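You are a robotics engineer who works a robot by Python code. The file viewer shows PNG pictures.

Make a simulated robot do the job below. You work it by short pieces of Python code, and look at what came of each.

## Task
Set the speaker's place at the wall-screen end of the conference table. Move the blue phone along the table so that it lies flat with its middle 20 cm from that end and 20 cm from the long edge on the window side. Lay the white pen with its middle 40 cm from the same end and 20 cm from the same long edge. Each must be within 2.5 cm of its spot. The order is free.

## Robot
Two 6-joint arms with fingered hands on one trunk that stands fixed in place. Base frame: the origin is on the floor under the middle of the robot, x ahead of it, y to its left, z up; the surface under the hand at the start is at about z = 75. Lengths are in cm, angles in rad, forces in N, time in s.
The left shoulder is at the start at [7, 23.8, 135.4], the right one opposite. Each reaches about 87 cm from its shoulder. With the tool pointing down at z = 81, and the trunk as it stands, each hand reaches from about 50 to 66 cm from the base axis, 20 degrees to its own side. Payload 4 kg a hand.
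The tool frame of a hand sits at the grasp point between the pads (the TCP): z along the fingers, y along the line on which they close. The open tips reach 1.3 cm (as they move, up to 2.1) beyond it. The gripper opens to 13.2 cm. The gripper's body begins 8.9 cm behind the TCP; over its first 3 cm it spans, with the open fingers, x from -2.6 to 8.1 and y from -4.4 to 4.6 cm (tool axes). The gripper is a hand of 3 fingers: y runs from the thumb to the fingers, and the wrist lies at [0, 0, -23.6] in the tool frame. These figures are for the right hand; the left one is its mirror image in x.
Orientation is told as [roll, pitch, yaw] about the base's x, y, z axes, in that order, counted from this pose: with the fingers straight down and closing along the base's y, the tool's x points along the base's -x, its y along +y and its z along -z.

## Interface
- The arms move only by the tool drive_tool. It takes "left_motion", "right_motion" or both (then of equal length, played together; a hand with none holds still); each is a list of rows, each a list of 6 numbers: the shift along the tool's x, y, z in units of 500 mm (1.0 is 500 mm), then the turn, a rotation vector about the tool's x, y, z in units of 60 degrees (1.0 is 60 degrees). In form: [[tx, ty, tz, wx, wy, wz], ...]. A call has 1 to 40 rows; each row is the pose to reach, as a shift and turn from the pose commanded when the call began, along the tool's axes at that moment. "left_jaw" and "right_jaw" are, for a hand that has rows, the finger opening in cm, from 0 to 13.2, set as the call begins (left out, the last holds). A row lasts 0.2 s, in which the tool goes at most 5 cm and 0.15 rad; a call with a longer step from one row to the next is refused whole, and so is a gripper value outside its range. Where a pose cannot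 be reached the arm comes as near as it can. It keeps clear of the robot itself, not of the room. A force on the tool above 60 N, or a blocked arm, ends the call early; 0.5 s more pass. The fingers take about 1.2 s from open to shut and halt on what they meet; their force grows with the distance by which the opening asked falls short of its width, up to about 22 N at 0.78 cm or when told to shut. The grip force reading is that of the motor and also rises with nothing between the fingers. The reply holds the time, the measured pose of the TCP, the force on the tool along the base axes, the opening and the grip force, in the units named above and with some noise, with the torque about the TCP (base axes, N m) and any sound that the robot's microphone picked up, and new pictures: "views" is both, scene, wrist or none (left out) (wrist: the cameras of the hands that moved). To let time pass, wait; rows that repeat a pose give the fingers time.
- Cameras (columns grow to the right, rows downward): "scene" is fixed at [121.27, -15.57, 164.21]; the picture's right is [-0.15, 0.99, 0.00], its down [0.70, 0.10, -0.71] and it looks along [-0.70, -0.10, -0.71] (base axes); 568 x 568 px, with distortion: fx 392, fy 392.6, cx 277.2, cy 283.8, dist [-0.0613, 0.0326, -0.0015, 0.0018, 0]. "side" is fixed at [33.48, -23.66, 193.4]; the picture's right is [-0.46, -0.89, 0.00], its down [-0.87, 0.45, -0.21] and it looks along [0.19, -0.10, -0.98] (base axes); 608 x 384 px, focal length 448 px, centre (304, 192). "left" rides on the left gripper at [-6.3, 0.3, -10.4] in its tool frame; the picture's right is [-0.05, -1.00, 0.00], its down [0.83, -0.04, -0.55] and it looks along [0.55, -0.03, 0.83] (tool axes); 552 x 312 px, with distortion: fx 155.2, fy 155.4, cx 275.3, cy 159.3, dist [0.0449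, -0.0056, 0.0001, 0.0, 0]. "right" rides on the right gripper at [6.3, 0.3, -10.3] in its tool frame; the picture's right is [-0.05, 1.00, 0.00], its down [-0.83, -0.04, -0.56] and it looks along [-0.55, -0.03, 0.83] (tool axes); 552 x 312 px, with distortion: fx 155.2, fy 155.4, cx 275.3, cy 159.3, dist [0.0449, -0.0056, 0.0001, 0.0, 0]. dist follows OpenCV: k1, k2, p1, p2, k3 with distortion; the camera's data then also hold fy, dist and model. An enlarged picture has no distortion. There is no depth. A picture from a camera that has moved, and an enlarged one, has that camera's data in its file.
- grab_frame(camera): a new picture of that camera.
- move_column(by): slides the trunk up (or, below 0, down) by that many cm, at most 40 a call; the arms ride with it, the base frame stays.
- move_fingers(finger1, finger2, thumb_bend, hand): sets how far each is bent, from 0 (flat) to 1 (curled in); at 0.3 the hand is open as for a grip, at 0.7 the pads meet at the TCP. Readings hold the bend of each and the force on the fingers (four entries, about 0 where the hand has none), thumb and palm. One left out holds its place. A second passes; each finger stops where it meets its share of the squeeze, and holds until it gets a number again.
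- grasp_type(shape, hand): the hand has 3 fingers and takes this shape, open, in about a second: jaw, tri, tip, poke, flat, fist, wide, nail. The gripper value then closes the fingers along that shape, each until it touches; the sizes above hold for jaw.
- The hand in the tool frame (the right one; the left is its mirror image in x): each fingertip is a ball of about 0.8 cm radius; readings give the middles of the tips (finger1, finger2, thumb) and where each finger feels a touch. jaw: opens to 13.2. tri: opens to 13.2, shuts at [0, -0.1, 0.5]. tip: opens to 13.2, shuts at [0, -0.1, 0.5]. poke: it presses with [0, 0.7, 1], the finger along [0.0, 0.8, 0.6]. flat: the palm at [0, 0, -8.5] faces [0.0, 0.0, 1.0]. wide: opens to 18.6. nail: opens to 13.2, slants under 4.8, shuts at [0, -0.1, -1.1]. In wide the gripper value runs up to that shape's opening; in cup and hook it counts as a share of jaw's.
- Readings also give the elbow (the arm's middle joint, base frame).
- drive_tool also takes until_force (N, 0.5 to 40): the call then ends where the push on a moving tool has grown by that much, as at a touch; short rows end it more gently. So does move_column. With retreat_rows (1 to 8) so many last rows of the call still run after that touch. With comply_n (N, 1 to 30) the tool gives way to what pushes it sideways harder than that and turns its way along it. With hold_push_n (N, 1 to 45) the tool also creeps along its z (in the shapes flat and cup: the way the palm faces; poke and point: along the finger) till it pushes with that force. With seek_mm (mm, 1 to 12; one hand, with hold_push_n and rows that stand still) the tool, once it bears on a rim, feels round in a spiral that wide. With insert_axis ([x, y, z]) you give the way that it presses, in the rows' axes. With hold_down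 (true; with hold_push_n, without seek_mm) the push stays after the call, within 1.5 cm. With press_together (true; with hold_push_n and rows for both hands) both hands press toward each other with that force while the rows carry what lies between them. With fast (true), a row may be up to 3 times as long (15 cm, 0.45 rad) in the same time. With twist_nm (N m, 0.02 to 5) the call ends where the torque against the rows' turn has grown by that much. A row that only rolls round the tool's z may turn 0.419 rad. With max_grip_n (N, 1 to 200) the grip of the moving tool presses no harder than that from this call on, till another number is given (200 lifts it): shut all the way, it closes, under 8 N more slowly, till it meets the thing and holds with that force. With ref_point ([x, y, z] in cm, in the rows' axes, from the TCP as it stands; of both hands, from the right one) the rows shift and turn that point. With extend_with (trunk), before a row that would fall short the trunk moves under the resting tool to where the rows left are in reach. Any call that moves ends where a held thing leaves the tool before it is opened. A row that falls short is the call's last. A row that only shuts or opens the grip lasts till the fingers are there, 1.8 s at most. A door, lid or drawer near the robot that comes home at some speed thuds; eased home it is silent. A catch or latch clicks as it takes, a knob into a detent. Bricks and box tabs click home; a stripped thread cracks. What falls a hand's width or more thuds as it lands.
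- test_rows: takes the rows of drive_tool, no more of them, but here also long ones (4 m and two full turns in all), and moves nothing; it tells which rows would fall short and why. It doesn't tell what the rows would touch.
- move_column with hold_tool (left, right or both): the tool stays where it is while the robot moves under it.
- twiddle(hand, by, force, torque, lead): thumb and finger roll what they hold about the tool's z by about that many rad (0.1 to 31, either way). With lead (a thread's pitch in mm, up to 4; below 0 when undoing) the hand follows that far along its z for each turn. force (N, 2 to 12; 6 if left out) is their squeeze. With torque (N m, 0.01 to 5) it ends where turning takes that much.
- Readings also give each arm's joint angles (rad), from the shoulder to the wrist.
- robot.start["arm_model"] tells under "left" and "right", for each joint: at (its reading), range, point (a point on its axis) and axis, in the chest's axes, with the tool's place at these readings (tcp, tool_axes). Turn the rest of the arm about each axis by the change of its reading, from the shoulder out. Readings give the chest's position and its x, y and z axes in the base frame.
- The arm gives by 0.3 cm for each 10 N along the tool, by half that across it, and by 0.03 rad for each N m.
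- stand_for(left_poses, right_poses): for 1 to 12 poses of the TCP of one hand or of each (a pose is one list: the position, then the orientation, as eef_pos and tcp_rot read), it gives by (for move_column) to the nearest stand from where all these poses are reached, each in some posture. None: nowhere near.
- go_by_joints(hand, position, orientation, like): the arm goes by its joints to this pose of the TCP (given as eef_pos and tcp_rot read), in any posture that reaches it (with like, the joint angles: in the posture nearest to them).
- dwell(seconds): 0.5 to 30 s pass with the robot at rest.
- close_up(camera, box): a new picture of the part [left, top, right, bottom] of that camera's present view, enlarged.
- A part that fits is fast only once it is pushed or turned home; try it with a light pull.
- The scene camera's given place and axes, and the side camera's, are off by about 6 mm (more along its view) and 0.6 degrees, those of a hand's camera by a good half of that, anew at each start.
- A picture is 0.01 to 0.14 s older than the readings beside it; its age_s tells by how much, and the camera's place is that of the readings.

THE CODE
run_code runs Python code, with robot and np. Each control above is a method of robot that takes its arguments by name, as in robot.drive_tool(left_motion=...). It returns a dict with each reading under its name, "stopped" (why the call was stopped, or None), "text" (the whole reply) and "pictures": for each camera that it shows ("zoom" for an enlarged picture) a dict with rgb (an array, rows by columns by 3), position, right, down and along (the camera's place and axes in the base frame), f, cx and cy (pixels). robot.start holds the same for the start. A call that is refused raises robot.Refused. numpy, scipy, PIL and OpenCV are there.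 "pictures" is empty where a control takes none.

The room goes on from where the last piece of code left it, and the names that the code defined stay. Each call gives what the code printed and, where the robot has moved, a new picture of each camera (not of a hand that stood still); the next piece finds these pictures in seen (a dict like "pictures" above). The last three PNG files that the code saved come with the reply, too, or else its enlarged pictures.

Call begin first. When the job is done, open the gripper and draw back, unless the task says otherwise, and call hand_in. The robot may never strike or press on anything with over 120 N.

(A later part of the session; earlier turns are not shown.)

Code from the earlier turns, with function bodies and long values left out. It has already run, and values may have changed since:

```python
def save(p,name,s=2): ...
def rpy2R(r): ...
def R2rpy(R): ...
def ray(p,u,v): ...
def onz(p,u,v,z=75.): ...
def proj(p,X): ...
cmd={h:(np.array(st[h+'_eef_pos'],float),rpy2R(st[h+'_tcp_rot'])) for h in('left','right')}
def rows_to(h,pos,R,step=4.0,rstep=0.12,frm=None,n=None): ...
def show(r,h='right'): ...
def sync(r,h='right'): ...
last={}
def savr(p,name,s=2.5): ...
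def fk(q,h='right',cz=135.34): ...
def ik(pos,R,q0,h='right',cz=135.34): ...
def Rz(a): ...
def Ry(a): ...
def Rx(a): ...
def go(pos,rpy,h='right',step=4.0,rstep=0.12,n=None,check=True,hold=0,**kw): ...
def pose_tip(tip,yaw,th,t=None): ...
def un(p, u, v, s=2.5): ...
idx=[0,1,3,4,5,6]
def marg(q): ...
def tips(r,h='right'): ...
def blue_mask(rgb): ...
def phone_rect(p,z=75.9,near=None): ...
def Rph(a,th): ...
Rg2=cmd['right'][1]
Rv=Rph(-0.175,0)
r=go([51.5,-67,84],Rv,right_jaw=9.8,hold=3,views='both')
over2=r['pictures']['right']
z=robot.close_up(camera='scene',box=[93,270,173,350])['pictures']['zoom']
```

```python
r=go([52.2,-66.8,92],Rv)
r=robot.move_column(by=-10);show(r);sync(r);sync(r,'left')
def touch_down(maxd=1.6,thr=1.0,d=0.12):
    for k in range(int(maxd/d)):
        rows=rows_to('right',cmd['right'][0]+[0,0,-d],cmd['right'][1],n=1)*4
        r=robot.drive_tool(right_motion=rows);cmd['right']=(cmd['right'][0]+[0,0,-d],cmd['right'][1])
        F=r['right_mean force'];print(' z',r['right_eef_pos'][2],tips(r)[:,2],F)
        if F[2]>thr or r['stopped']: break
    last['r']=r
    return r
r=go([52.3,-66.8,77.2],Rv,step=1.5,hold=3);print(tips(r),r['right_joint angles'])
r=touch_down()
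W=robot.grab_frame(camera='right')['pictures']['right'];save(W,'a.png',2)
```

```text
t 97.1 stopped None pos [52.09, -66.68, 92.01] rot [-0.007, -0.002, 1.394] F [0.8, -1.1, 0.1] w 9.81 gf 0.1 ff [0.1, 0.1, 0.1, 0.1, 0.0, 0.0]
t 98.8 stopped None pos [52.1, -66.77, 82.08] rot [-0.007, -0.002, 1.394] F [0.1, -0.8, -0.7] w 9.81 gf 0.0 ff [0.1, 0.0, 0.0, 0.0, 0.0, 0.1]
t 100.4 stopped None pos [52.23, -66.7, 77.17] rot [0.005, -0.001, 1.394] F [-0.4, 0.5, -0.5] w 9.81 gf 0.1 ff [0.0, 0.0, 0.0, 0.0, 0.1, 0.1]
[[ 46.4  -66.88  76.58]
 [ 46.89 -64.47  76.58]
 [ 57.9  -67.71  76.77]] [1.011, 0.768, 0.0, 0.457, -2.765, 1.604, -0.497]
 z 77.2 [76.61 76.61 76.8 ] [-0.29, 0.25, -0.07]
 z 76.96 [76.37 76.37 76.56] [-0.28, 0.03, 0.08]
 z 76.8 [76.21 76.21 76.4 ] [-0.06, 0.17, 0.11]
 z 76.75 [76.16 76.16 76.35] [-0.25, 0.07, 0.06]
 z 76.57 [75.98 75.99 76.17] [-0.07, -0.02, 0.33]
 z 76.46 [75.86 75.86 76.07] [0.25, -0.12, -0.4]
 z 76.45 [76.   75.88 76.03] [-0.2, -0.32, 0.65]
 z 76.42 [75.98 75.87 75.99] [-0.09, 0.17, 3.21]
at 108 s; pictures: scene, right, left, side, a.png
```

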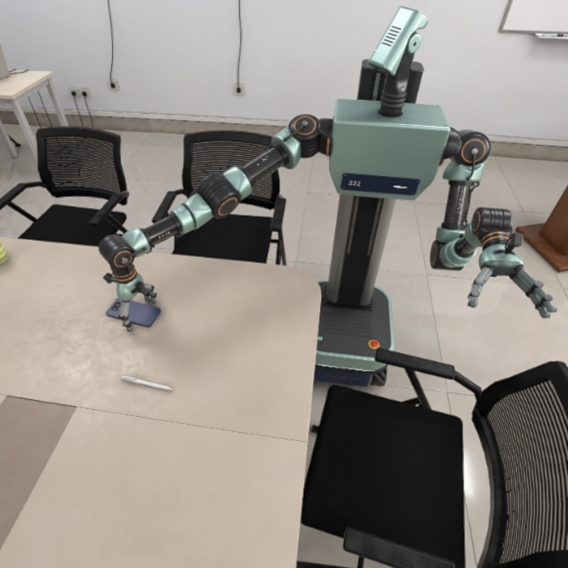

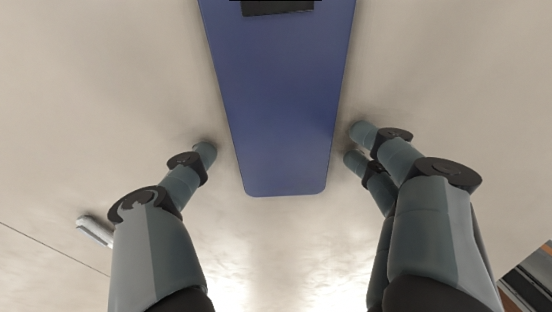

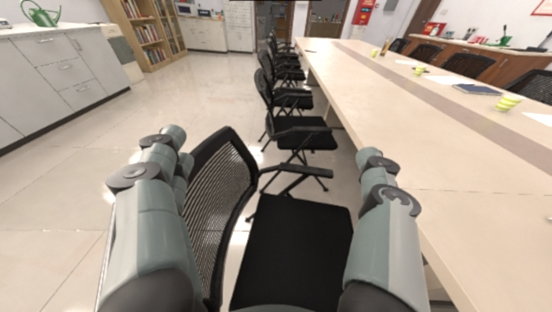

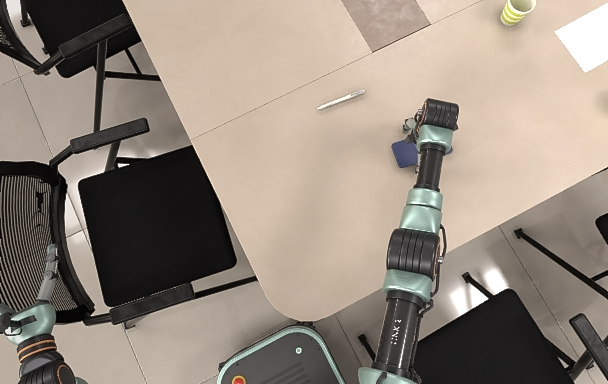

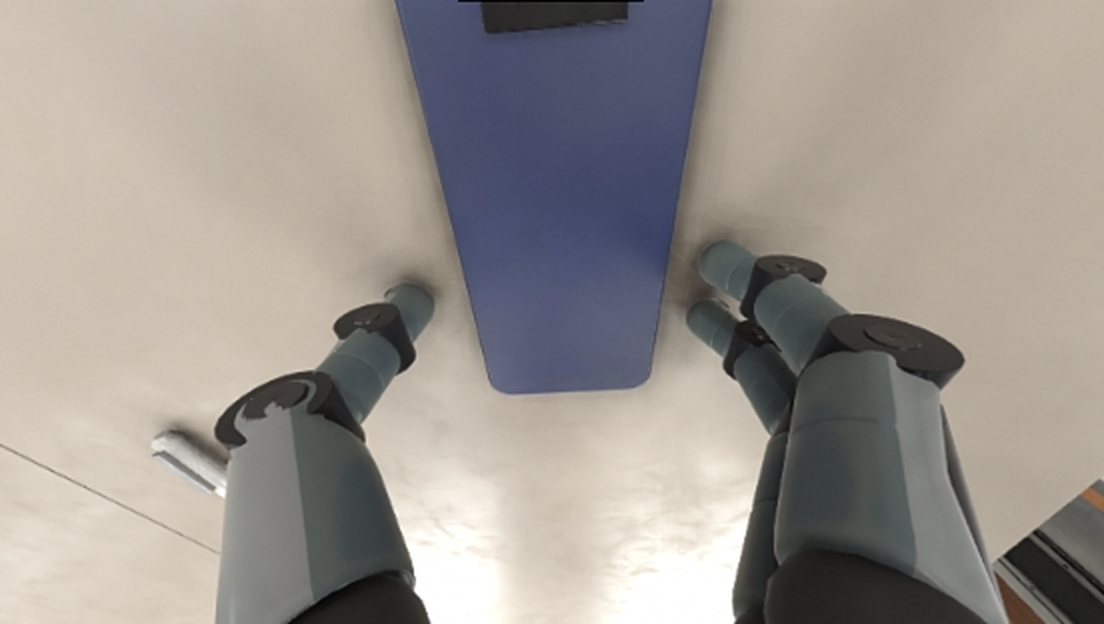

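```python
r=go(cmd['right'][0]+[0,0,0.12],Rv,hold=2,check=False)
r=robot.drive_tool(right_motion=[[0]*6]*10,right_jaw=6.2,max_grip_n=6,views='both');show(r);print(tips(r),r['right_fingertips'],r['right_mean force'])
ok=6.3<r['right_gripper_width']<7.8 and r['right_gripper_force']>2
print(ok)
if ok:
    for k in range(3):
        r=go(cmd['right'][0]+[-2.4,5.3,0],Rv,step=0.7,hold=2);print(r['right_joint angles'],r.get('right_mean force'))
        if r['stopped'] or r['right_mean force'][2]>7 or r['right_gripper_width']<6.2: break
```

```text
t 109.1 stopped None pos [52.34, -66.87, 76.42] rot [0.009, -0.002, 1.393] F [-0.1, 0.8, 2.3] w 9.77 gf 0.0 ff [1.7, 0.1, 0.0, 0.0, 0.2, 0.1]
t 111.2 stopped None pos [52.22, -66.73, 76.47] rot [0.01, 0.0, 1.394] F [-2.1, 0.0, 4.4] w 7.02 gf 5.5 ff [4.7, 3.8, 0.0, 0.0, 4.7, 0.0]
[[ 48.01 -67.21  75.98]
 [ 48.34 -64.8   75.96]
 [ 56.74 -67.6   76.06]] [[1.21, 4.06, 0.53], [-1.22, 4.15, 0.55], [0.06, -4.61, 0.36]] [-1.01, 0.11, 3.45]
True
t 113.5 stopped None pos [49.79, -61.41, 76.49] rot [0.009, 0.0, 1.396] F [0.1, -1.0, 1.2] w 7.0 gf 5.9 ff [5.1, 3.4, 0.1, 0.0, 6.0, 0.1]
[0.59, 0.834, 0.0, 1.037, -2.464, 1.773, -0.22] [0.32, -1.17, 2.23]
t 115.8 stopped None pos [47.39, -56.09, 76.47] rot [0.009, 0.001, 1.396] F [0.8, -0.3, 3.9] w 7.0 gf 5.7 ff [5.8, 4.2, 0.1, 0.0, 6.3, 0.0]
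[0.365, 0.892, 0.0, 1.367, -2.3, 1.81, 0.012] [0.4, -1.08, 3.43]
t 118.3 stopped None pos [44.93, -50.79, 76.32] rot [0.005, 0.002, 1.395] F [-0.4, -1.2, 2.0] w 7.01 gf 6.0 ff [4.3, 3.0, 0.0, 0.0, 5.8, 0.1]
[0.202, 0.939, 0.0, 1.621, -2.192, 1.808, 0.218] [0.07, -0.68, 0.98]
at 118 s; pictures: scene, right, side
```

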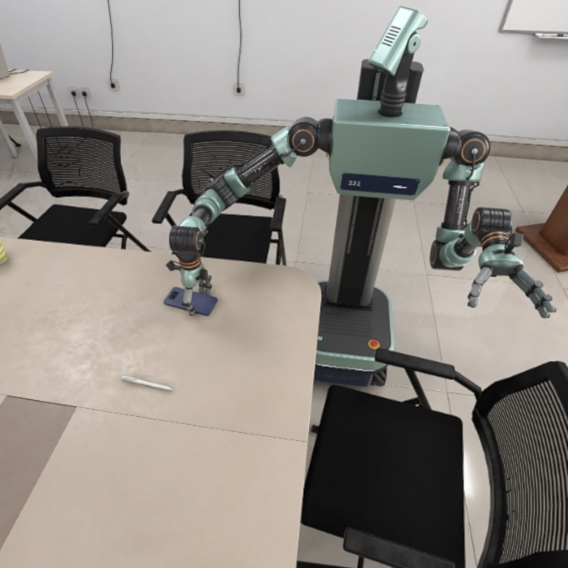

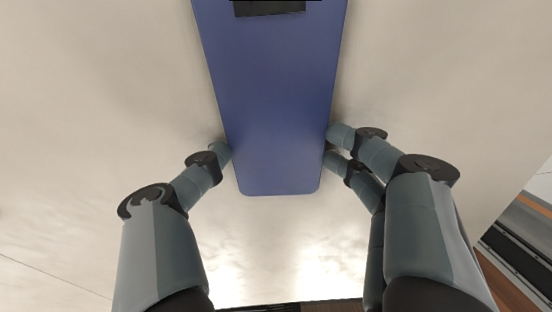

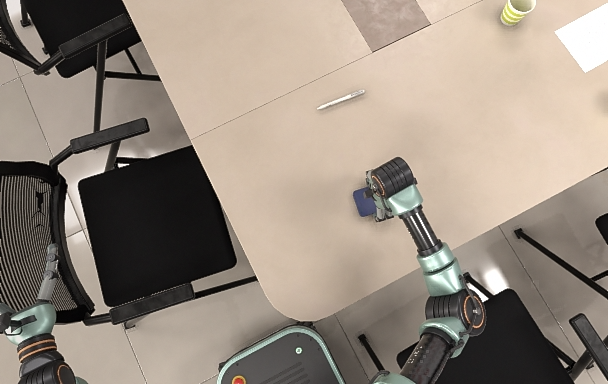

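```python
r=robot.drive_tool(right_motion=[[0]*6]*6,right_jaw=9.8);show(r)
r=go(cmd['right'][0]+[0,0,4],Rv,step=1.0)
r=robot.move_column(by=10);show(r);sync(r);sync(r,'left')
r=go([44.6,-56,90],Rv,hold=2,views='both');over3=r['pictures']['right']
print(phone_rect(over3,z=76,near=[44.5,-53]))
zs=robot.close_up(camera='side',box=[150,110,520,344])['pictures']['zoom'];save(zs,'a.png',2)
zc=robot.close_up(camera='scene',box=[130,230,350,450])['pictures']['zoom'];save(zc,'b.png',1.5)
```

```text
t 121.2 stopped None pos [45.08, -50.94, 76.34] rot [0.005, 0.0, 1.394] F [0.2, -0.2, 1.4] w 9.79 gf 0.0 ff [0.0, 0.0, 0.0, 0.0, 0.5, 0.0]
t 122.4 stopped None pos [44.99, -50.91, 80.54] rot [0.005, 0.0, 1.394] F [0.1, 0.0, 0.5] w 9.79 gf 0.0 ff [0.1, 0.0, 0.0, 0.0, 0.0, 0.1]
t 124.2 stopped None pos [45.06, -50.93, 90.49] rot [0.007, -0.002, 1.395] F [0.1, -0.9, 0.3] w 9.79 gf 0.1 ff [0.1, 0.1, 0.0, 0.1, 0.0, 0.1]
t 125.1 stopped None pos [44.56, -56.11, 89.88] rot [-0.001, 0.0, 1.396] F [0.0, 0.0, 0.7] w 9.79 gf 0.2 ff [0.1, 0.1, 0.0, 0.0, 0.0, 0.0]
[ 44.16 -53.69   7.34  15.6  -10.29]
at 125 s; pictures: scene, right, left, side, a.png, b.png
```

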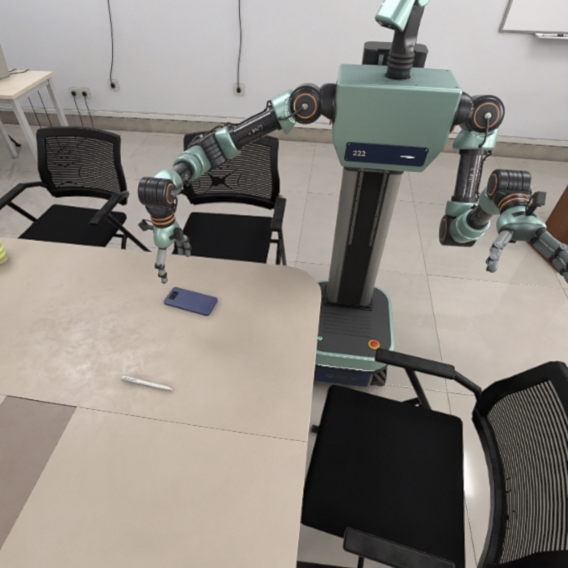

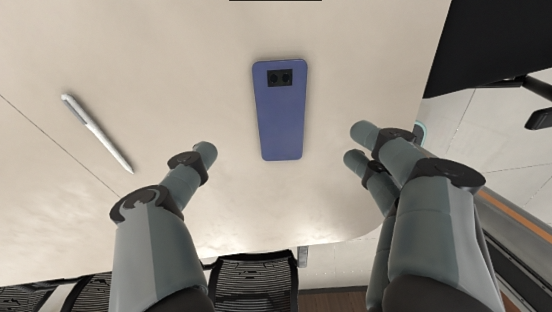

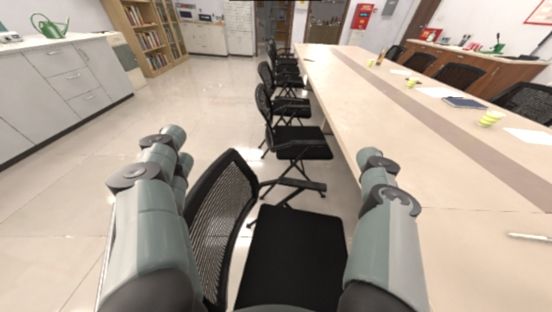

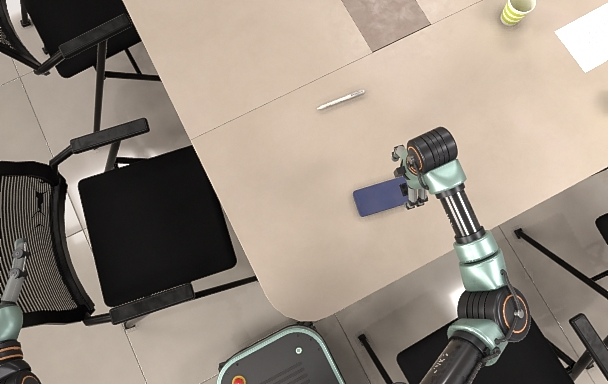

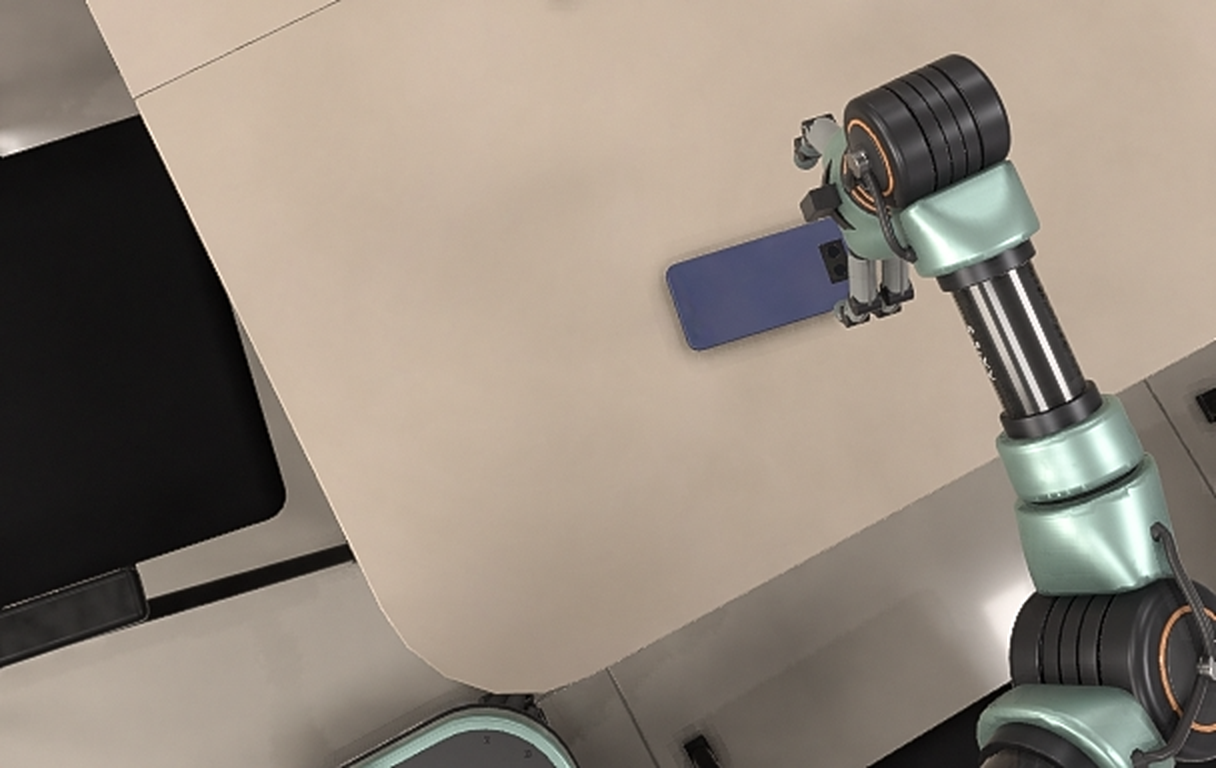

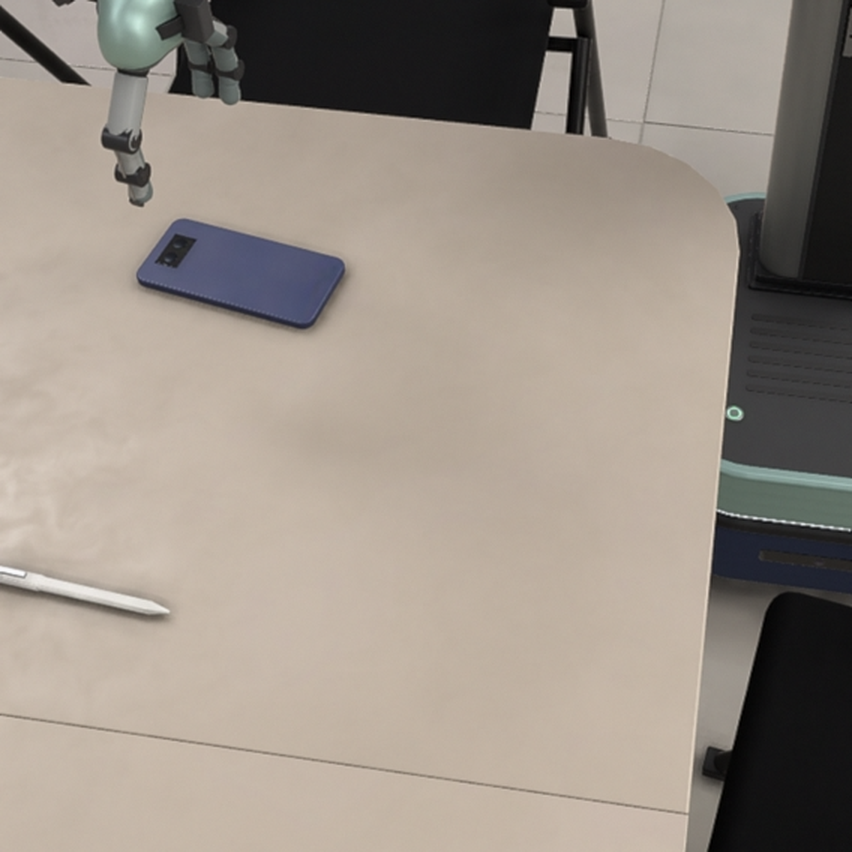

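```python
ZT=75.1
def sc(u,v,s): return (u+.5)/s-.5,(v+.5)/s-.5
def line(p,pts,s):
    X=np.array([onz(p,*sc(u,v,s),ZT)[:2] for u,v in pts]);print(X.tolist().__repr__()[:0],X.round(2).tolist())
    c=X.mean(0);d=np.linalg.svd(X-c)[2][0];return c,np.array([-d[1],d[0]])
E={}
E['side']=(line(zs,[(608,668),(800,566),(995,460),(1146,380),(1210,343)],2),line(zs,[(87,2),(135,99),(200,234),(349,545),(378,604)],2))
E['scene']=(line(zc,[(2,77),(85,85),(250,101),(400,116),(530,129)],1.5),line(zc,[(736,290),(727,400),(715,545),(700,700),(688,814)],1.5))
def dist(cam,xy): return np.array([abs((np.array(xy[:2])-c)@n) for c,n in E[cam]])
ph=phone_rect(zc,z=75.55,near=[44.5,-53]);print('scene',ph,dist('scene',ph))
ph=phone_rect(zs,z=75.8,near=[44.5,-53]);print('side (part hidden)',ph,dist('side',ph))
```

```text
[[24.44, -27.87], [24.4, -44.99], [24.52, -62.98], [24.47, -77.21], [24.66, -83.47]]
 [[93.5, -14.03], [83.65, -14.13], [70.48, -14.12], [42.09, -14.05], [36.96, -14.09]]
 [[24.6, -83.13], [24.55, -75.13], [24.48, -59.49], [24.48, -45.57], [24.48, -33.74]]
 [[40.93, -14.28], [52.01, -14.17], [64.59, -14.06], [76.04, -14.09], [83.39, -14.17]]
scene [ 45.1  -53.85   7.47  15.68 -10.26] [20.6  39.64]
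side (part hidden) [ 45.48 -53.41   7.22  14.86  -9.96] [21.   39.32]
at 125 s; pictures: none, as the robot has not moved
```

```python
r=go([44.7,-53.6,77.0],Rv,step=2,hold=3);print(tips(r),r['right_joint angles'])
r=touch_down()
if r['right_mean force'][2]>1 and tips(r)[:,2].min()<76.1:
    r=go(cmd['right'][0]+[0,0,0.1],Rv,hold=2,check=False)
    r=robot.drive_tool(right_motion=[[0]*6]*10,right_jaw=6.2,max_grip_n=6,views='both');show(r);print(tips(r),r['right_fingertips'],r['right_mean force'])
    print(phone_rect(r['pictures']['right'],z=76,near=[44.5,-53]))
```

```text
t 127.2 stopped None pos [44.58, -53.51, 77.04] rot [-0.001, 0.0, 1.396] F [0.3, 0.3, 0.4] w 9.79 gf 0.1 ff [0.0, 0.0, 0.0, 0.0, 0.0, 0.1]
[[ 38.61 -53.72  76.57]
 [ 39.13 -51.44  76.57]
 [ 50.32 -54.47  76.62]] [0.155, 0.827, 0.0, 1.408, -2.328, 1.613, 0.054]
 z 76.77 [76.3  76.3  76.35] [0.4, -0.29, -0.25]
 z 76.72 [76.25 76.25 76.3 ] [-0.12, -0.19, 0.08]
 z 76.53 [76.06 76.06 76.11] [0.0, 0.13, 0.06]
 z 76.53 [76.06 76.06 76.11] [0.14, 0.04, 0.22]
 z 76.43 [75.98 75.98 75.99] [-0.05, 0.14, 0.72]
 z 76.45 [75.96 75.88 76.  ] [0.33, -0.39, 3.34]
t 133.5 stopped None pos [44.65, -53.64, 76.45] rot [0.003, 0.0, 1.395] F [0.3, -0.8, 1.4] w 9.84 gf 0.1 ff [0.0, 1.4, 0.1, 0.0, 0.0, 0.0]
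t 135.9 stopped None pos [44.69, -53.53, 76.42] rot [0.004, 0.002, 1.395] F [-0.7, 0.1, 2.2] w 7.01 gf 5.8 ff [5.0, 3.5, 0.0, 0.0, 4.7, 0.0]
[[ 40.52 -53.97  75.95]
 [ 40.95 -51.68  75.82]
 [ 49.33 -54.42  75.95]] [[1.16, 4.03, 0.49], [-1.17, 4.0, 0.61], [0.06, -4.73, 0.45]] [-1.08, 0.29, 2.29]
[ 44.56 -53.62   7.56  15.97 -10.53]
at 136 s; pictures: scene, right, side
```

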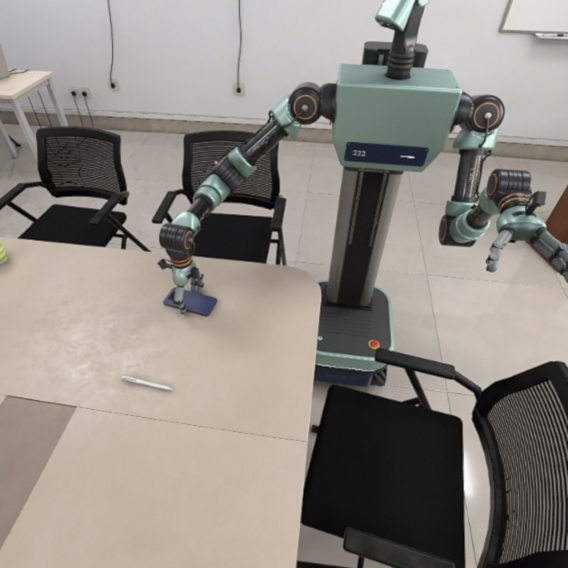

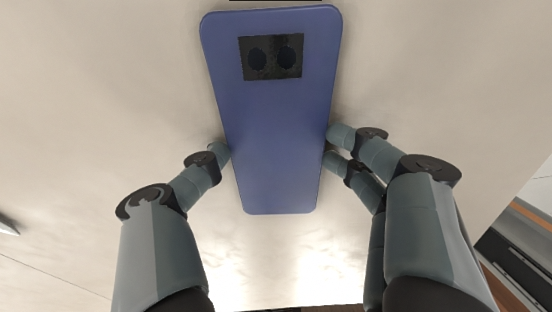

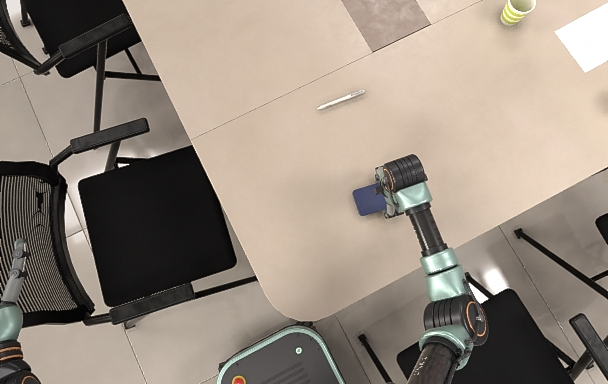

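```python
p0=cmd['right'][0].copy()
for k in range(1,5):
    r=go(p0+np.array([-0.9,19.6,0])*k/4,Rph(-0.175*(1-k/4),0),step=0.7,hold=2,views='both' if k==4 else 'none');print(r['right_joint angles'],r.get('right_mean force'))
    if r['stopped'] or r['right_mean force'][2]>7 or r['right_gripper_width']<6.2: break
print(phone_rect(robot.grab_frame(camera='right')['pictures']['right'],z=76,near=[44,-34]))
```

```text
t 138.0 stopped None pos [44.42, -48.56, 76.44] rot [-0.002, 0.004, 1.438] F [1.0, -0.5, 1.2] w 6.93 gf 6.4 ff [6.3, 2.6, 0.0, 0.1, 5.6, 0.1]
[0.117, 0.75, 0.0, 1.538, -2.4, 1.66, 0.106] [-0.03, -0.49, 1.7]
t 140.1 stopped None pos [44.27, -43.85, 76.41] rot [0.001, 0.007, 1.48] F [1.4, -1.7, 3.3] w 6.94 gf 6.3 ff [5.9, 2.8, 0.1, 0.0, 5.9, 0.1]
[0.103, 0.653, 0.0, 1.648, -2.491, 1.735, 0.136] [-0.5, -1.79, 2.96]
t 142.2 stopped None pos [43.85, -38.85, 76.5] rot [0.001, 0.003, 1.532] F [0.7, -1.6, 5.1] w 6.89 gf 6.0 ff [7.6, 2.8, 0.1, 0.0, 6.2, 0.1]
[0.091, 0.531, 0.0, 1.745, -2.601, 1.81, 0.129] [-0.27, -2.23, 4.95]
t 144.3 stopped None pos [43.69, -33.93, 76.42] rot [-0.003, 0.008, 1.572] F [-0.9, 0.0, 3.2] w 6.91 gf 5.9 ff [5.9, 3.0, 0.0, 0.0, 5.4, 0.0]
[0.089, 0.375, 0.0, 1.817, -2.756, 1.885, 0.091] [-0.22, -1.57, 2.73]
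[ 43.45 -34.13   7.61  16.02  -0.1 ]
at 144 s; pictures: scene, right, side
```

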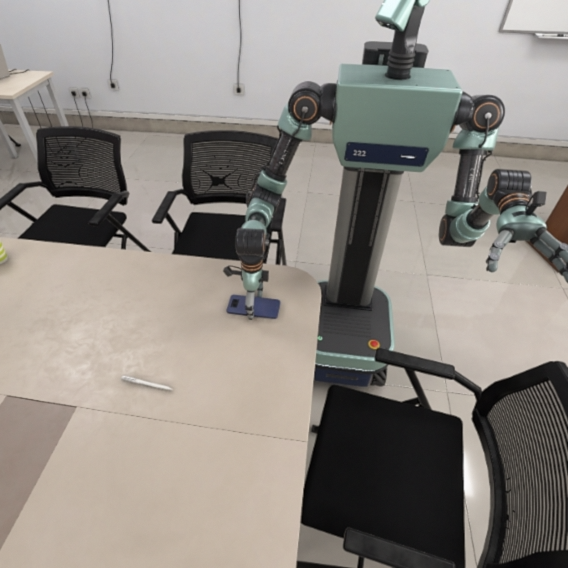

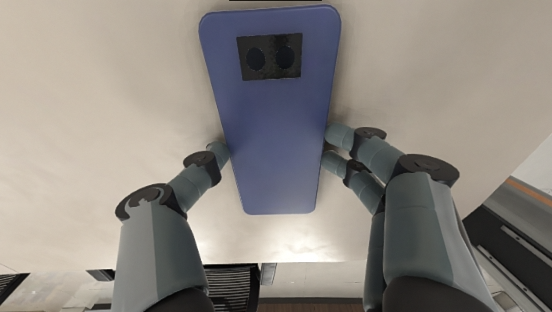

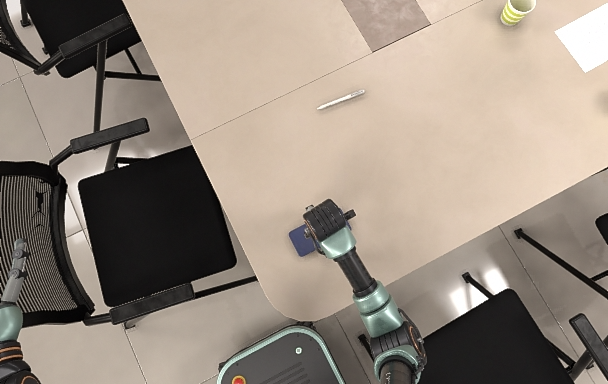

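```python
r=robot.drive_tool(right_motion=[[0]*6]*6,right_jaw=9.8);show(r)
r=go(cmd['right'][0]+[0,0,3.0],cmd['right'][1],step=1.0)
r=go([52,-56,90],Rph(0,0),hold=2,views='both');over4=r['pictures']['right']
zs=robot.close_up(camera='side',box=[262,185,362,285])['pictures']['zoom'];save(zs,'a.png',1.5)
zc=robot.close_up(camera='scene',box=[203,257,303,357])['pictures']['zoom'];save(zc,'b.png',1.2)
ph=phone_rect(zc,z=75.55,near=[44.5,-34]);print('scene',ph,dist('scene',ph))
ph=phone_rect(zs,z=75.8,near=[44.5,-34]);print('side',ph,dist('side',ph))
```

```text
t 147.0 stopped None pos [43.72, -33.94, 76.5] rot [-0.005, 0.005, 1.57] F [1.4, -0.8, 2.2] w 9.75 gf 0.1 ff [0.0, 2.0, 0.1, 0.0, 0.0, 0.0]
t 148.1 stopped None pos [43.74, -33.78, 79.24] rot [-0.007, 0.005, 1.57] F [1.2, -0.4, -0.5] w 9.79 gf 0.0 ff [0.0, 0.1, 0.1, 0.0, 0.1, 0.1]
t 150.3 stopped None pos [51.95, -56.02, 89.89] rot [-0.004, 0.004, 1.57] F [-0.2, -0.6, 0.2] w 9.79 gf 0.0 ff [0.0, 0.1, 0.0, 0.0, 0.0, 0.1]
scene [ 44.55 -34.21   7.74  15.59  -0.2 ] [20.09 20.  ]
side [ 44.7  -34.07   7.33  15.56  -0.02] [20.28 19.98]
at 150 s; pictures: scene, right, side, a.png, b.png
```

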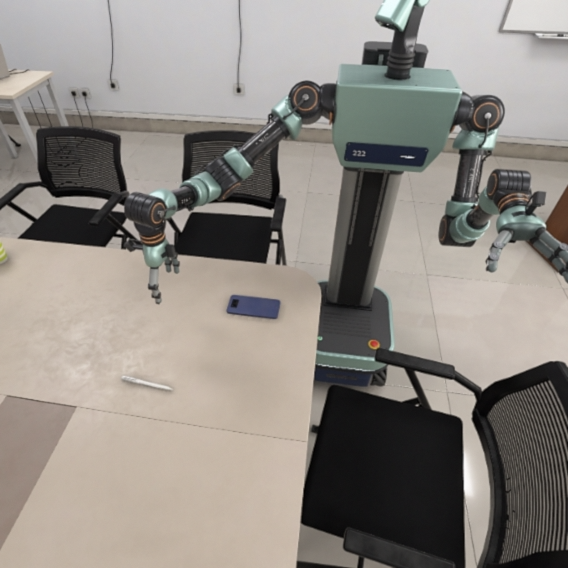

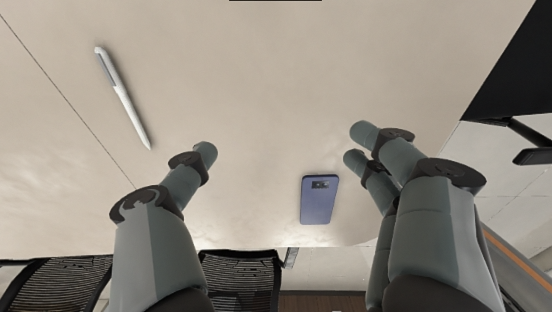

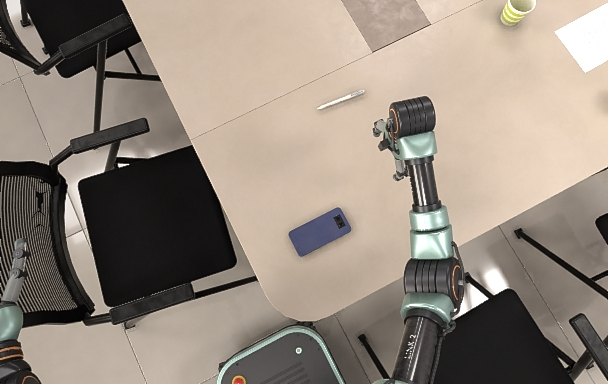

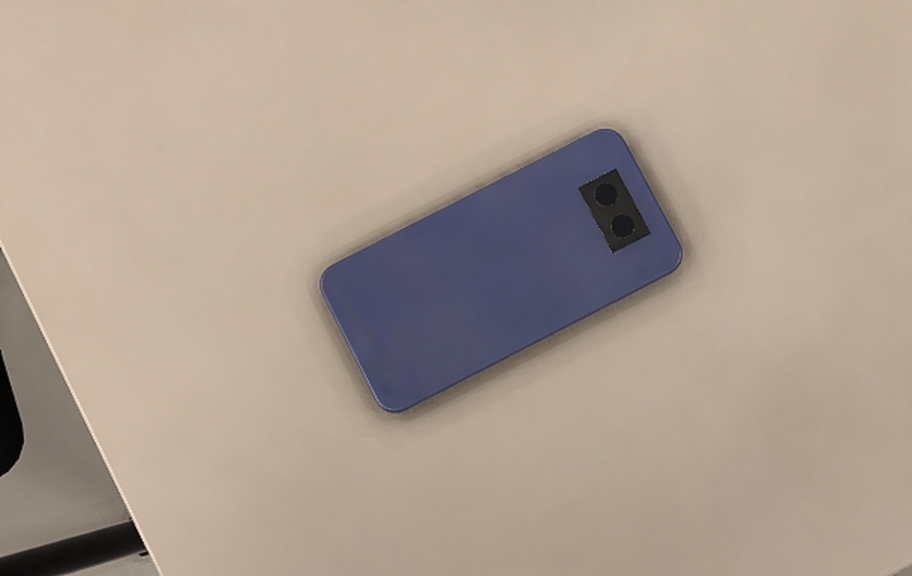

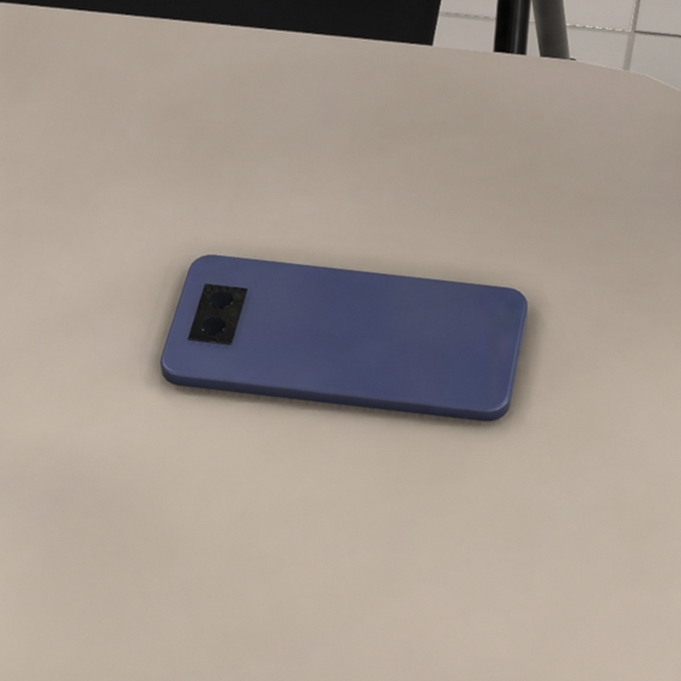

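```python
r=robot.grasp_type(shape='wide',hand='right');print(r['right_fingertips'],r['right_bend'])
r=robot.dwell(seconds=1);print(r['right_fingertips'],r['right_bend'])
tw=np.mean(r['right_fingertips'][:2],0)
print('pen wrist',[onz(over4,*q,75.6).round(2).tolist() for q in [(96,46),(150,149)]])
print('chair back top',[onz(seen['side'],*q,88).round(1).tolist() for q in [(0,330),(0,160)]])
for cz in (110,106,102):
  for th in (1.1,1.2):
      out=[];q=[0.9,0.55,0,0.6,-2.3,0.6,-0.6]
      for tip in ([77,-56.6,76],[68,-55.5,76],[60,-54.5,76]):
        p,R=pose_tip(tip,1.483,th,tw);q,e=ik(p,R,q,cz=cz)
        out.append(f"e{e:.1f} {q[idx]} ez{fk(q,cz=cz)[2][3][2]:.0f}")
      print(cz,th,*out)
z=robot.close_up(camera='scene',box=[105,215,205,315])['pictures']['zoom'];save(z,'a.png',1.3)
```

```text
[[1.2, 10.14, -1.08], [-1.16, 9.91, -1.05], [-0.01, -9.92, -1.15]] [0.04, 0.06, 0.31]
[[1.24, 10.09, -1.17], [-1.24, 10.34, -1.27], [-0.06, -10.2, -1.62]] [0.03, 0.02, 0.0]
pen wrist [[73.77, -63.79, 75.6], [74.68, -49.21, 75.6]]
chair back top [[56.7, 41.5, 88.0], [94.8, 28.4, 88.0]]
110 1.1 e1.0 [ 1.2   0.51  0.19 -2.15  0.5  -0.94] ez103 e6.2 [ 1.25  0.59  0.03 -1.92  0.63 -1.22] ez105 e12.1 [ 1.19  0.7   0.03 -1.77  0.83 -1.36] ez104
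110 1.2 e0.0 [ 1.08  0.52  0.33 -1.97  0.48 -1.03] ez100 e0.0 [ 0.48  0.71  1.2  -2.24  0.58 -0.28] ez90 e0.0 [ 0.08  0.99  1.57 -2.34  0.46  0.2 ] ez93
106 1.1 e0.3 [ 1.27  0.52  0.19 -2.24  0.56 -0.87] ez101 e7.0 [ 1.33  0.61  0.03 -2.06  0.69 -1.11] ez103 e12.9 [ 1.3   0.71  0.03 -1.94  0.9  -1.23] ez103
106 1.2 e0.0 [ 1.02  0.55  0.55 -2.19  0.57 -0.73] ez94 e0.0 [ 0.51  0.75  1.27 -2.28  0.66 -0.2 ] ez87 e0.0 [ 0.09  1.08  1.63 -2.33  0.51  0.29] ez91
102 1.1 e0.0 [ 1.23  0.53  0.37 -2.38  0.67 -0.68] ez96 e0.0 [ 0.67  0.73  1.23 -2.35  0.88 -0.19] ez85 e0.0 [ 0.27  1.06  1.61 -2.23  0.77  0.17] ez88
102 1.2 e0.0 [ 1.03  0.56  0.66 -2.3   0.65 -0.6 ] ez91 e0.0 [ 0.56  0.78  1.31 -2.3   0.75 -0.15] ez84 e0.0 [ 0.12  1.16  1.67 -2.29  0.56  0.34] ez90
at 152 s; pictures: scene, right, side, a.png
```

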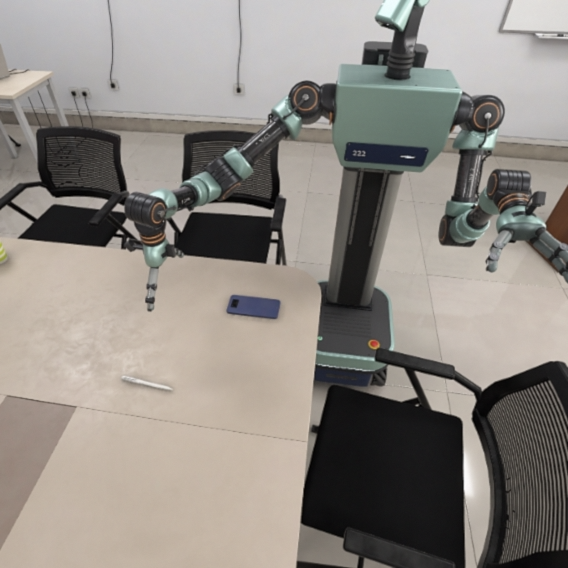

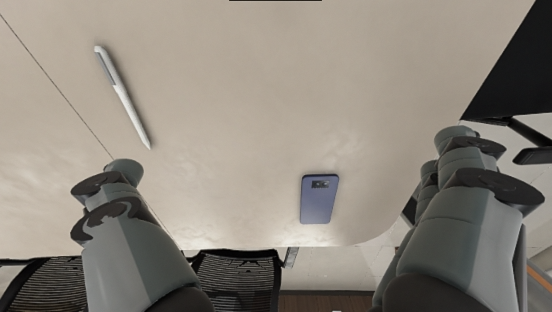

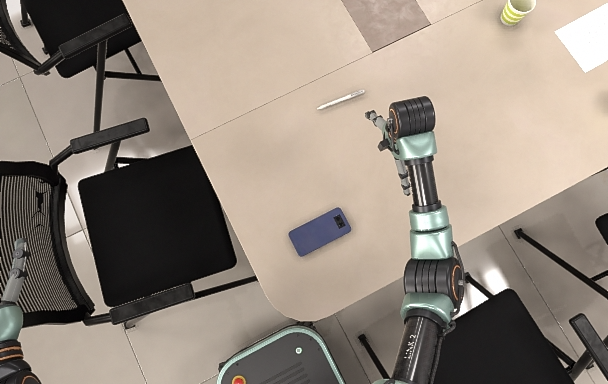

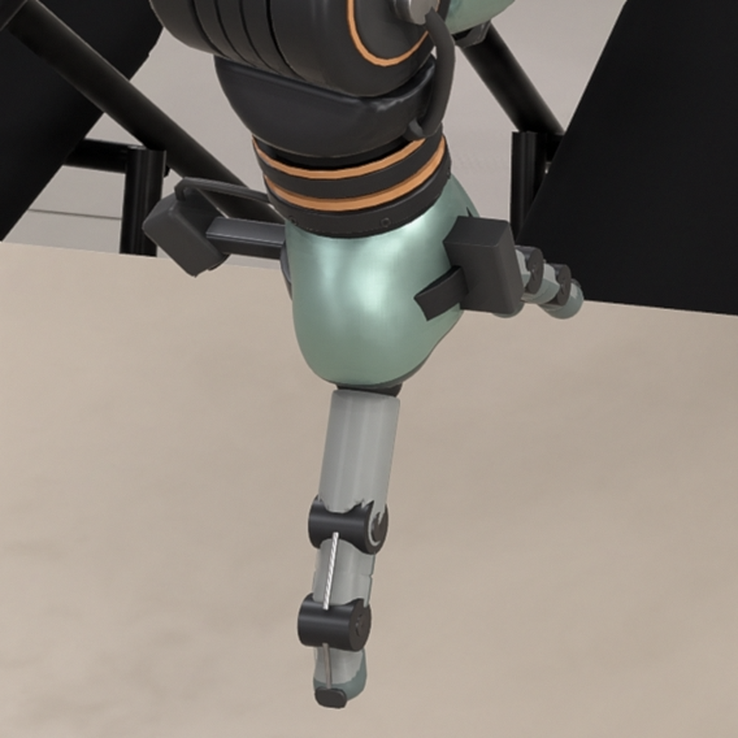

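```python
p,Rk=pose_tip([70,-56.7,97],1.483,1.2,tw)
r=go(p,Rk);print(r['right_joint angles'])
p,Rk=pose_tip([77.2,-56.7,96],1.483,1.2,tw)
r=go(p,Rk,step=2);print(r['right_joint angles'],tips(r))
r=robot.move_column(by=-15);show(r);sync(r);sync(r,'left');print(tips(r),r['right_elbow'],r['left_eef_pos'],r['left_wrist_force'])
z=robot.close_up(camera='scene',box=[95,320,195,420])['pictures']['zoom'];save(z,'a.png',1.3)
```

```text
t 155.0 stopped None pos [74.8, -56.86, 106.01] rot [-1.203, 0.002, 1.486] F [0.2, 0.0, 0.5] w 18.49 gf 0.0 ff [0.0, 0.1, 0.0, 0.0, 0.0, 0.1]
[0.654, 0.744, 0.0, 1.211, -2.293, 0.756, -0.236]
t 156.8 stopped None pos [81.97, -56.89, 104.96] rot [-1.203, 0.002, 1.486] F [0.6, 0.1, 0.0] w 18.49 gf 0.1 ff [0.0, 0.0, 0.1, 0.1, 0.0, 0.1]
[1.002, 0.565, 0.0, 0.702, -2.302, 0.656, -0.574] [[ 77.16 -57.74  95.97]
 [ 77.14 -55.35  95.87]
 [ 84.12 -56.99 115.06]]
t 159.2 stopped None pos [82.03, -56.85, 90.09] rot [-1.203, 0.002, 1.485] F [-0.5, -0.1, 1.5] w 18.49 gf 0.0 ff [0.0, 0.1, 0.0, 0.0, 0.1, 0.0]
[[ 77.22 -57.7   81.1 ]
 [ 77.2  -55.31  81.  ]
 [ 84.18 -56.95 100.19]] [31.65, -40.92, 95.79] [62.1, 23.95, 100.16] [0.3, 0.6, -0.5]
at 159 s; pictures: scene, right, left, side, a.png
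```

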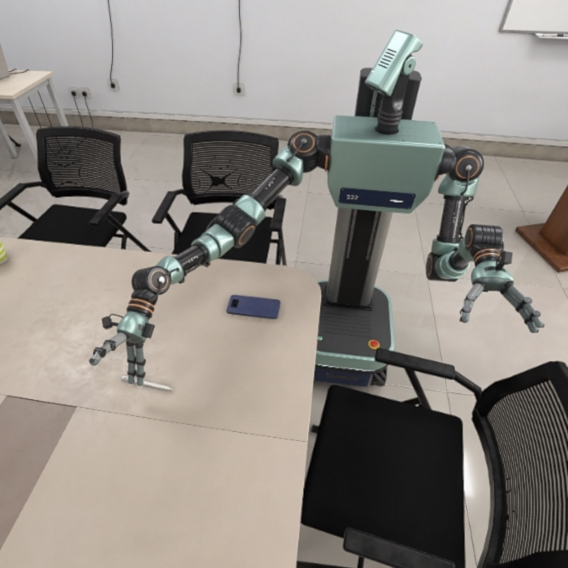

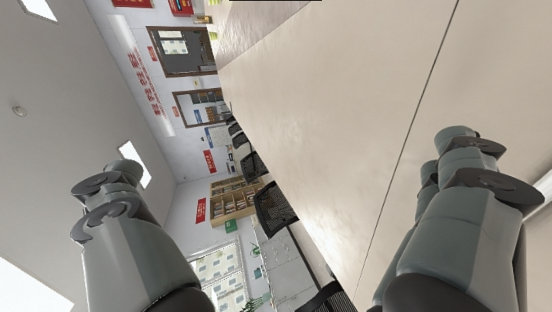

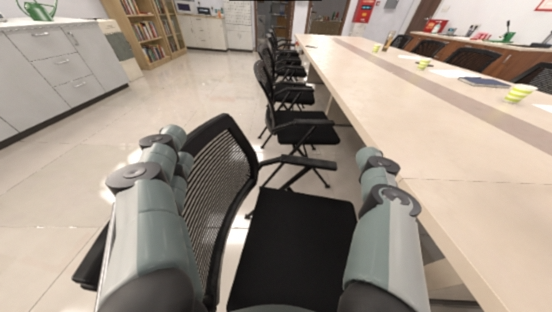

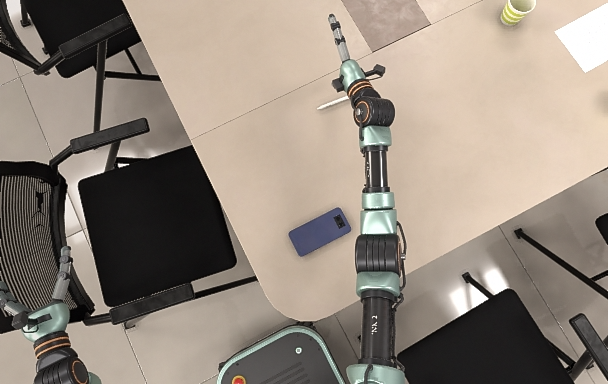

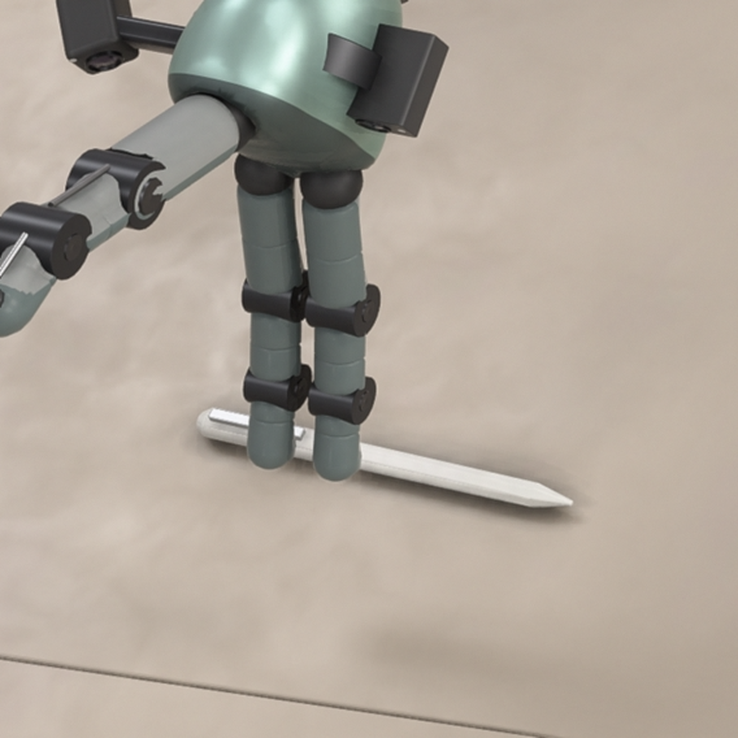

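```python
Rk=cmd['right'][1]
r=go(cmd['right'][0]+[-0.1,-0.2,-4.4],Rk,step=1,hold=3);print(tips(r),r['right_mean force'],r['right_joint angles'])
r=touch_down(maxd=1.2,thr=0.9)
r=go(cmd['right'][0]+[0,0,0.25],Rk,hold=3,check=False);print(tips(r),r['right_mean force'])
z=robot.close_up(camera='scene',box=[105,335,185,415])['pictures']['zoom'];save(z,'a.png',1.3)
```

```text
t 160.9 stopped None pos [81.76, -57.07, 85.57] rot [-1.203, 0.002, 1.486] F [-0.4, -0.2, 0.1] w 18.49 gf 0.0 ff [0.0, 0.0, 0.0, 0.0, 0.1, 0.1]
[[ 76.95 -57.92  76.58]
 [ 76.93 -55.53  76.48]
 [ 83.91 -57.17  95.67]] [-0.04, 0.33, -0.13] [0.99, 0.55, 0.0, 0.578, -2.169, 0.56, -0.742]
 z 85.51 [76.52 76.42 95.61] [0.11, -0.16, -0.37]
 z 85.38 [76.39 76.29 95.48] [0.35, 0.1, 0.03]
 z 85.28 [76.29 76.19 95.38] [0.12, -0.13, -0.03]
 z 85.12 [76.13 76.03 95.22] [0.09, -0.36, 0.13]
 z 85.11 [76.12 76.02 95.21] [-0.27, 0.19, 0.33]
 z 85.08 [76.1  76.01 95.17] [-0.35, 0.29, 1.66]
t 167.5 stopped None pos [81.87, -57.14, 85.17] rot [-1.201, 0.002, 1.484] F [0.0, 0.0, 1.1] w 18.49 gf 0.0 ff [0.0, 0.0, 0.0, 0.0, 0.0, 0.0]
[[ 77.04 -57.98  76.19]
 [ 77.07 -55.5   76.  ]
 [ 84.04 -57.25  95.27]] [-0.22, -0.01, -0.04]
at 168 s; pictures: scene, right, side, a.png
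```

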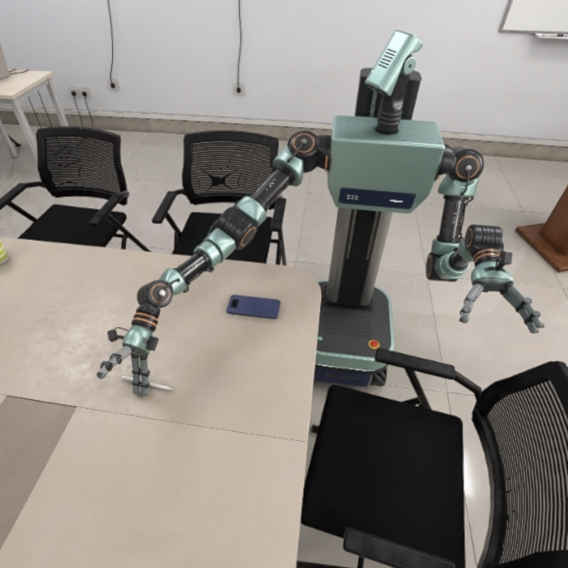

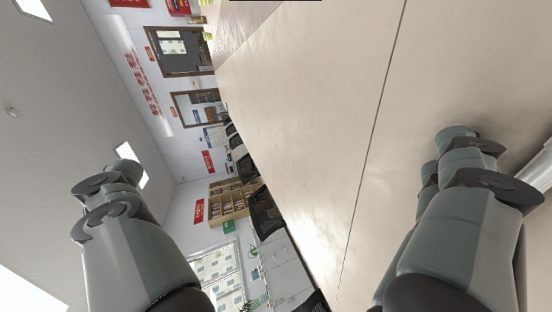

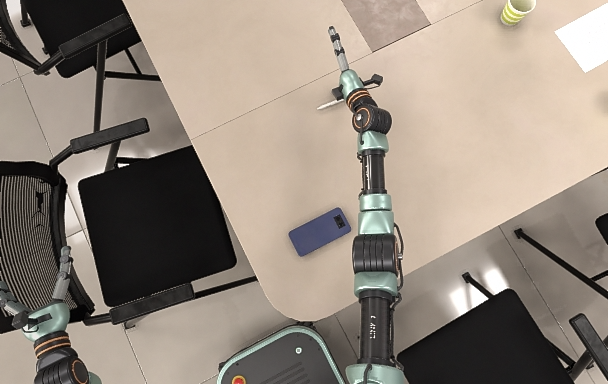

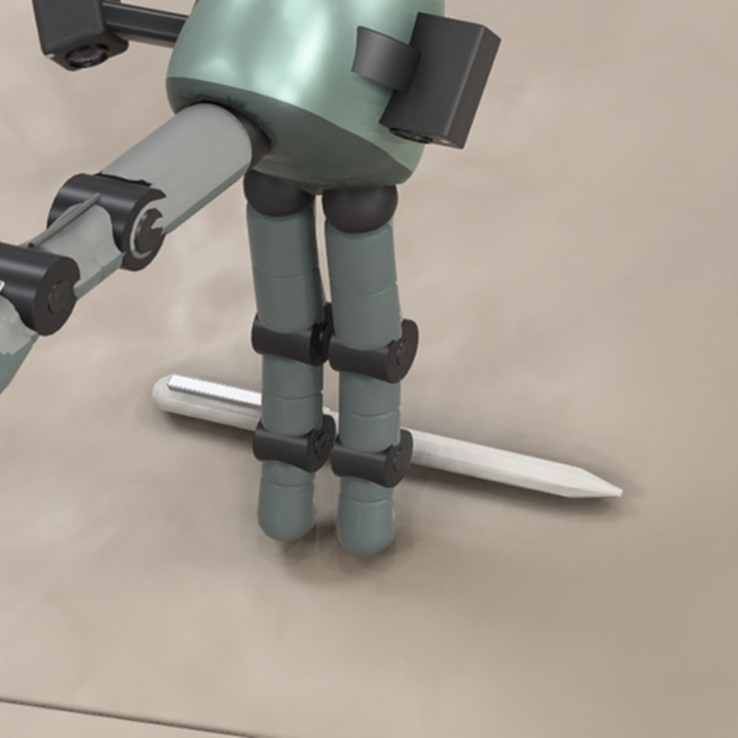

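```python
r=go(cmd['right'][0]+[-5,0.3,0],Rk,step=0.25,hold=3);print(tips(r),r['right_mean force'],r['right_joint angles'])
z=robot.close_up(camera='scene',box=[110,330,190,410])['pictures']['zoom'];save(z,'a.png',1.3)
```

```text
t 172.4 stopped None pos [76.91, -56.68, 84.91] rot [-1.201, 0.002, 1.482] F [-0.1, -0.1, 0.9] w 18.49 gf 0.0 ff [0.1, 0.0, 0.0, 0.0, 0.0, 0.0]
[[ 72.08 -57.51  75.93]
 [ 72.11 -55.03  75.74]
 [ 79.08 -56.79  95.01]] [-0.08, 0.24, -0.2] [0.686, 0.649, 0.0, 1.011, -2.241, 0.625, -0.424]
at 172 s; pictures: scene, right, side, a.png
```

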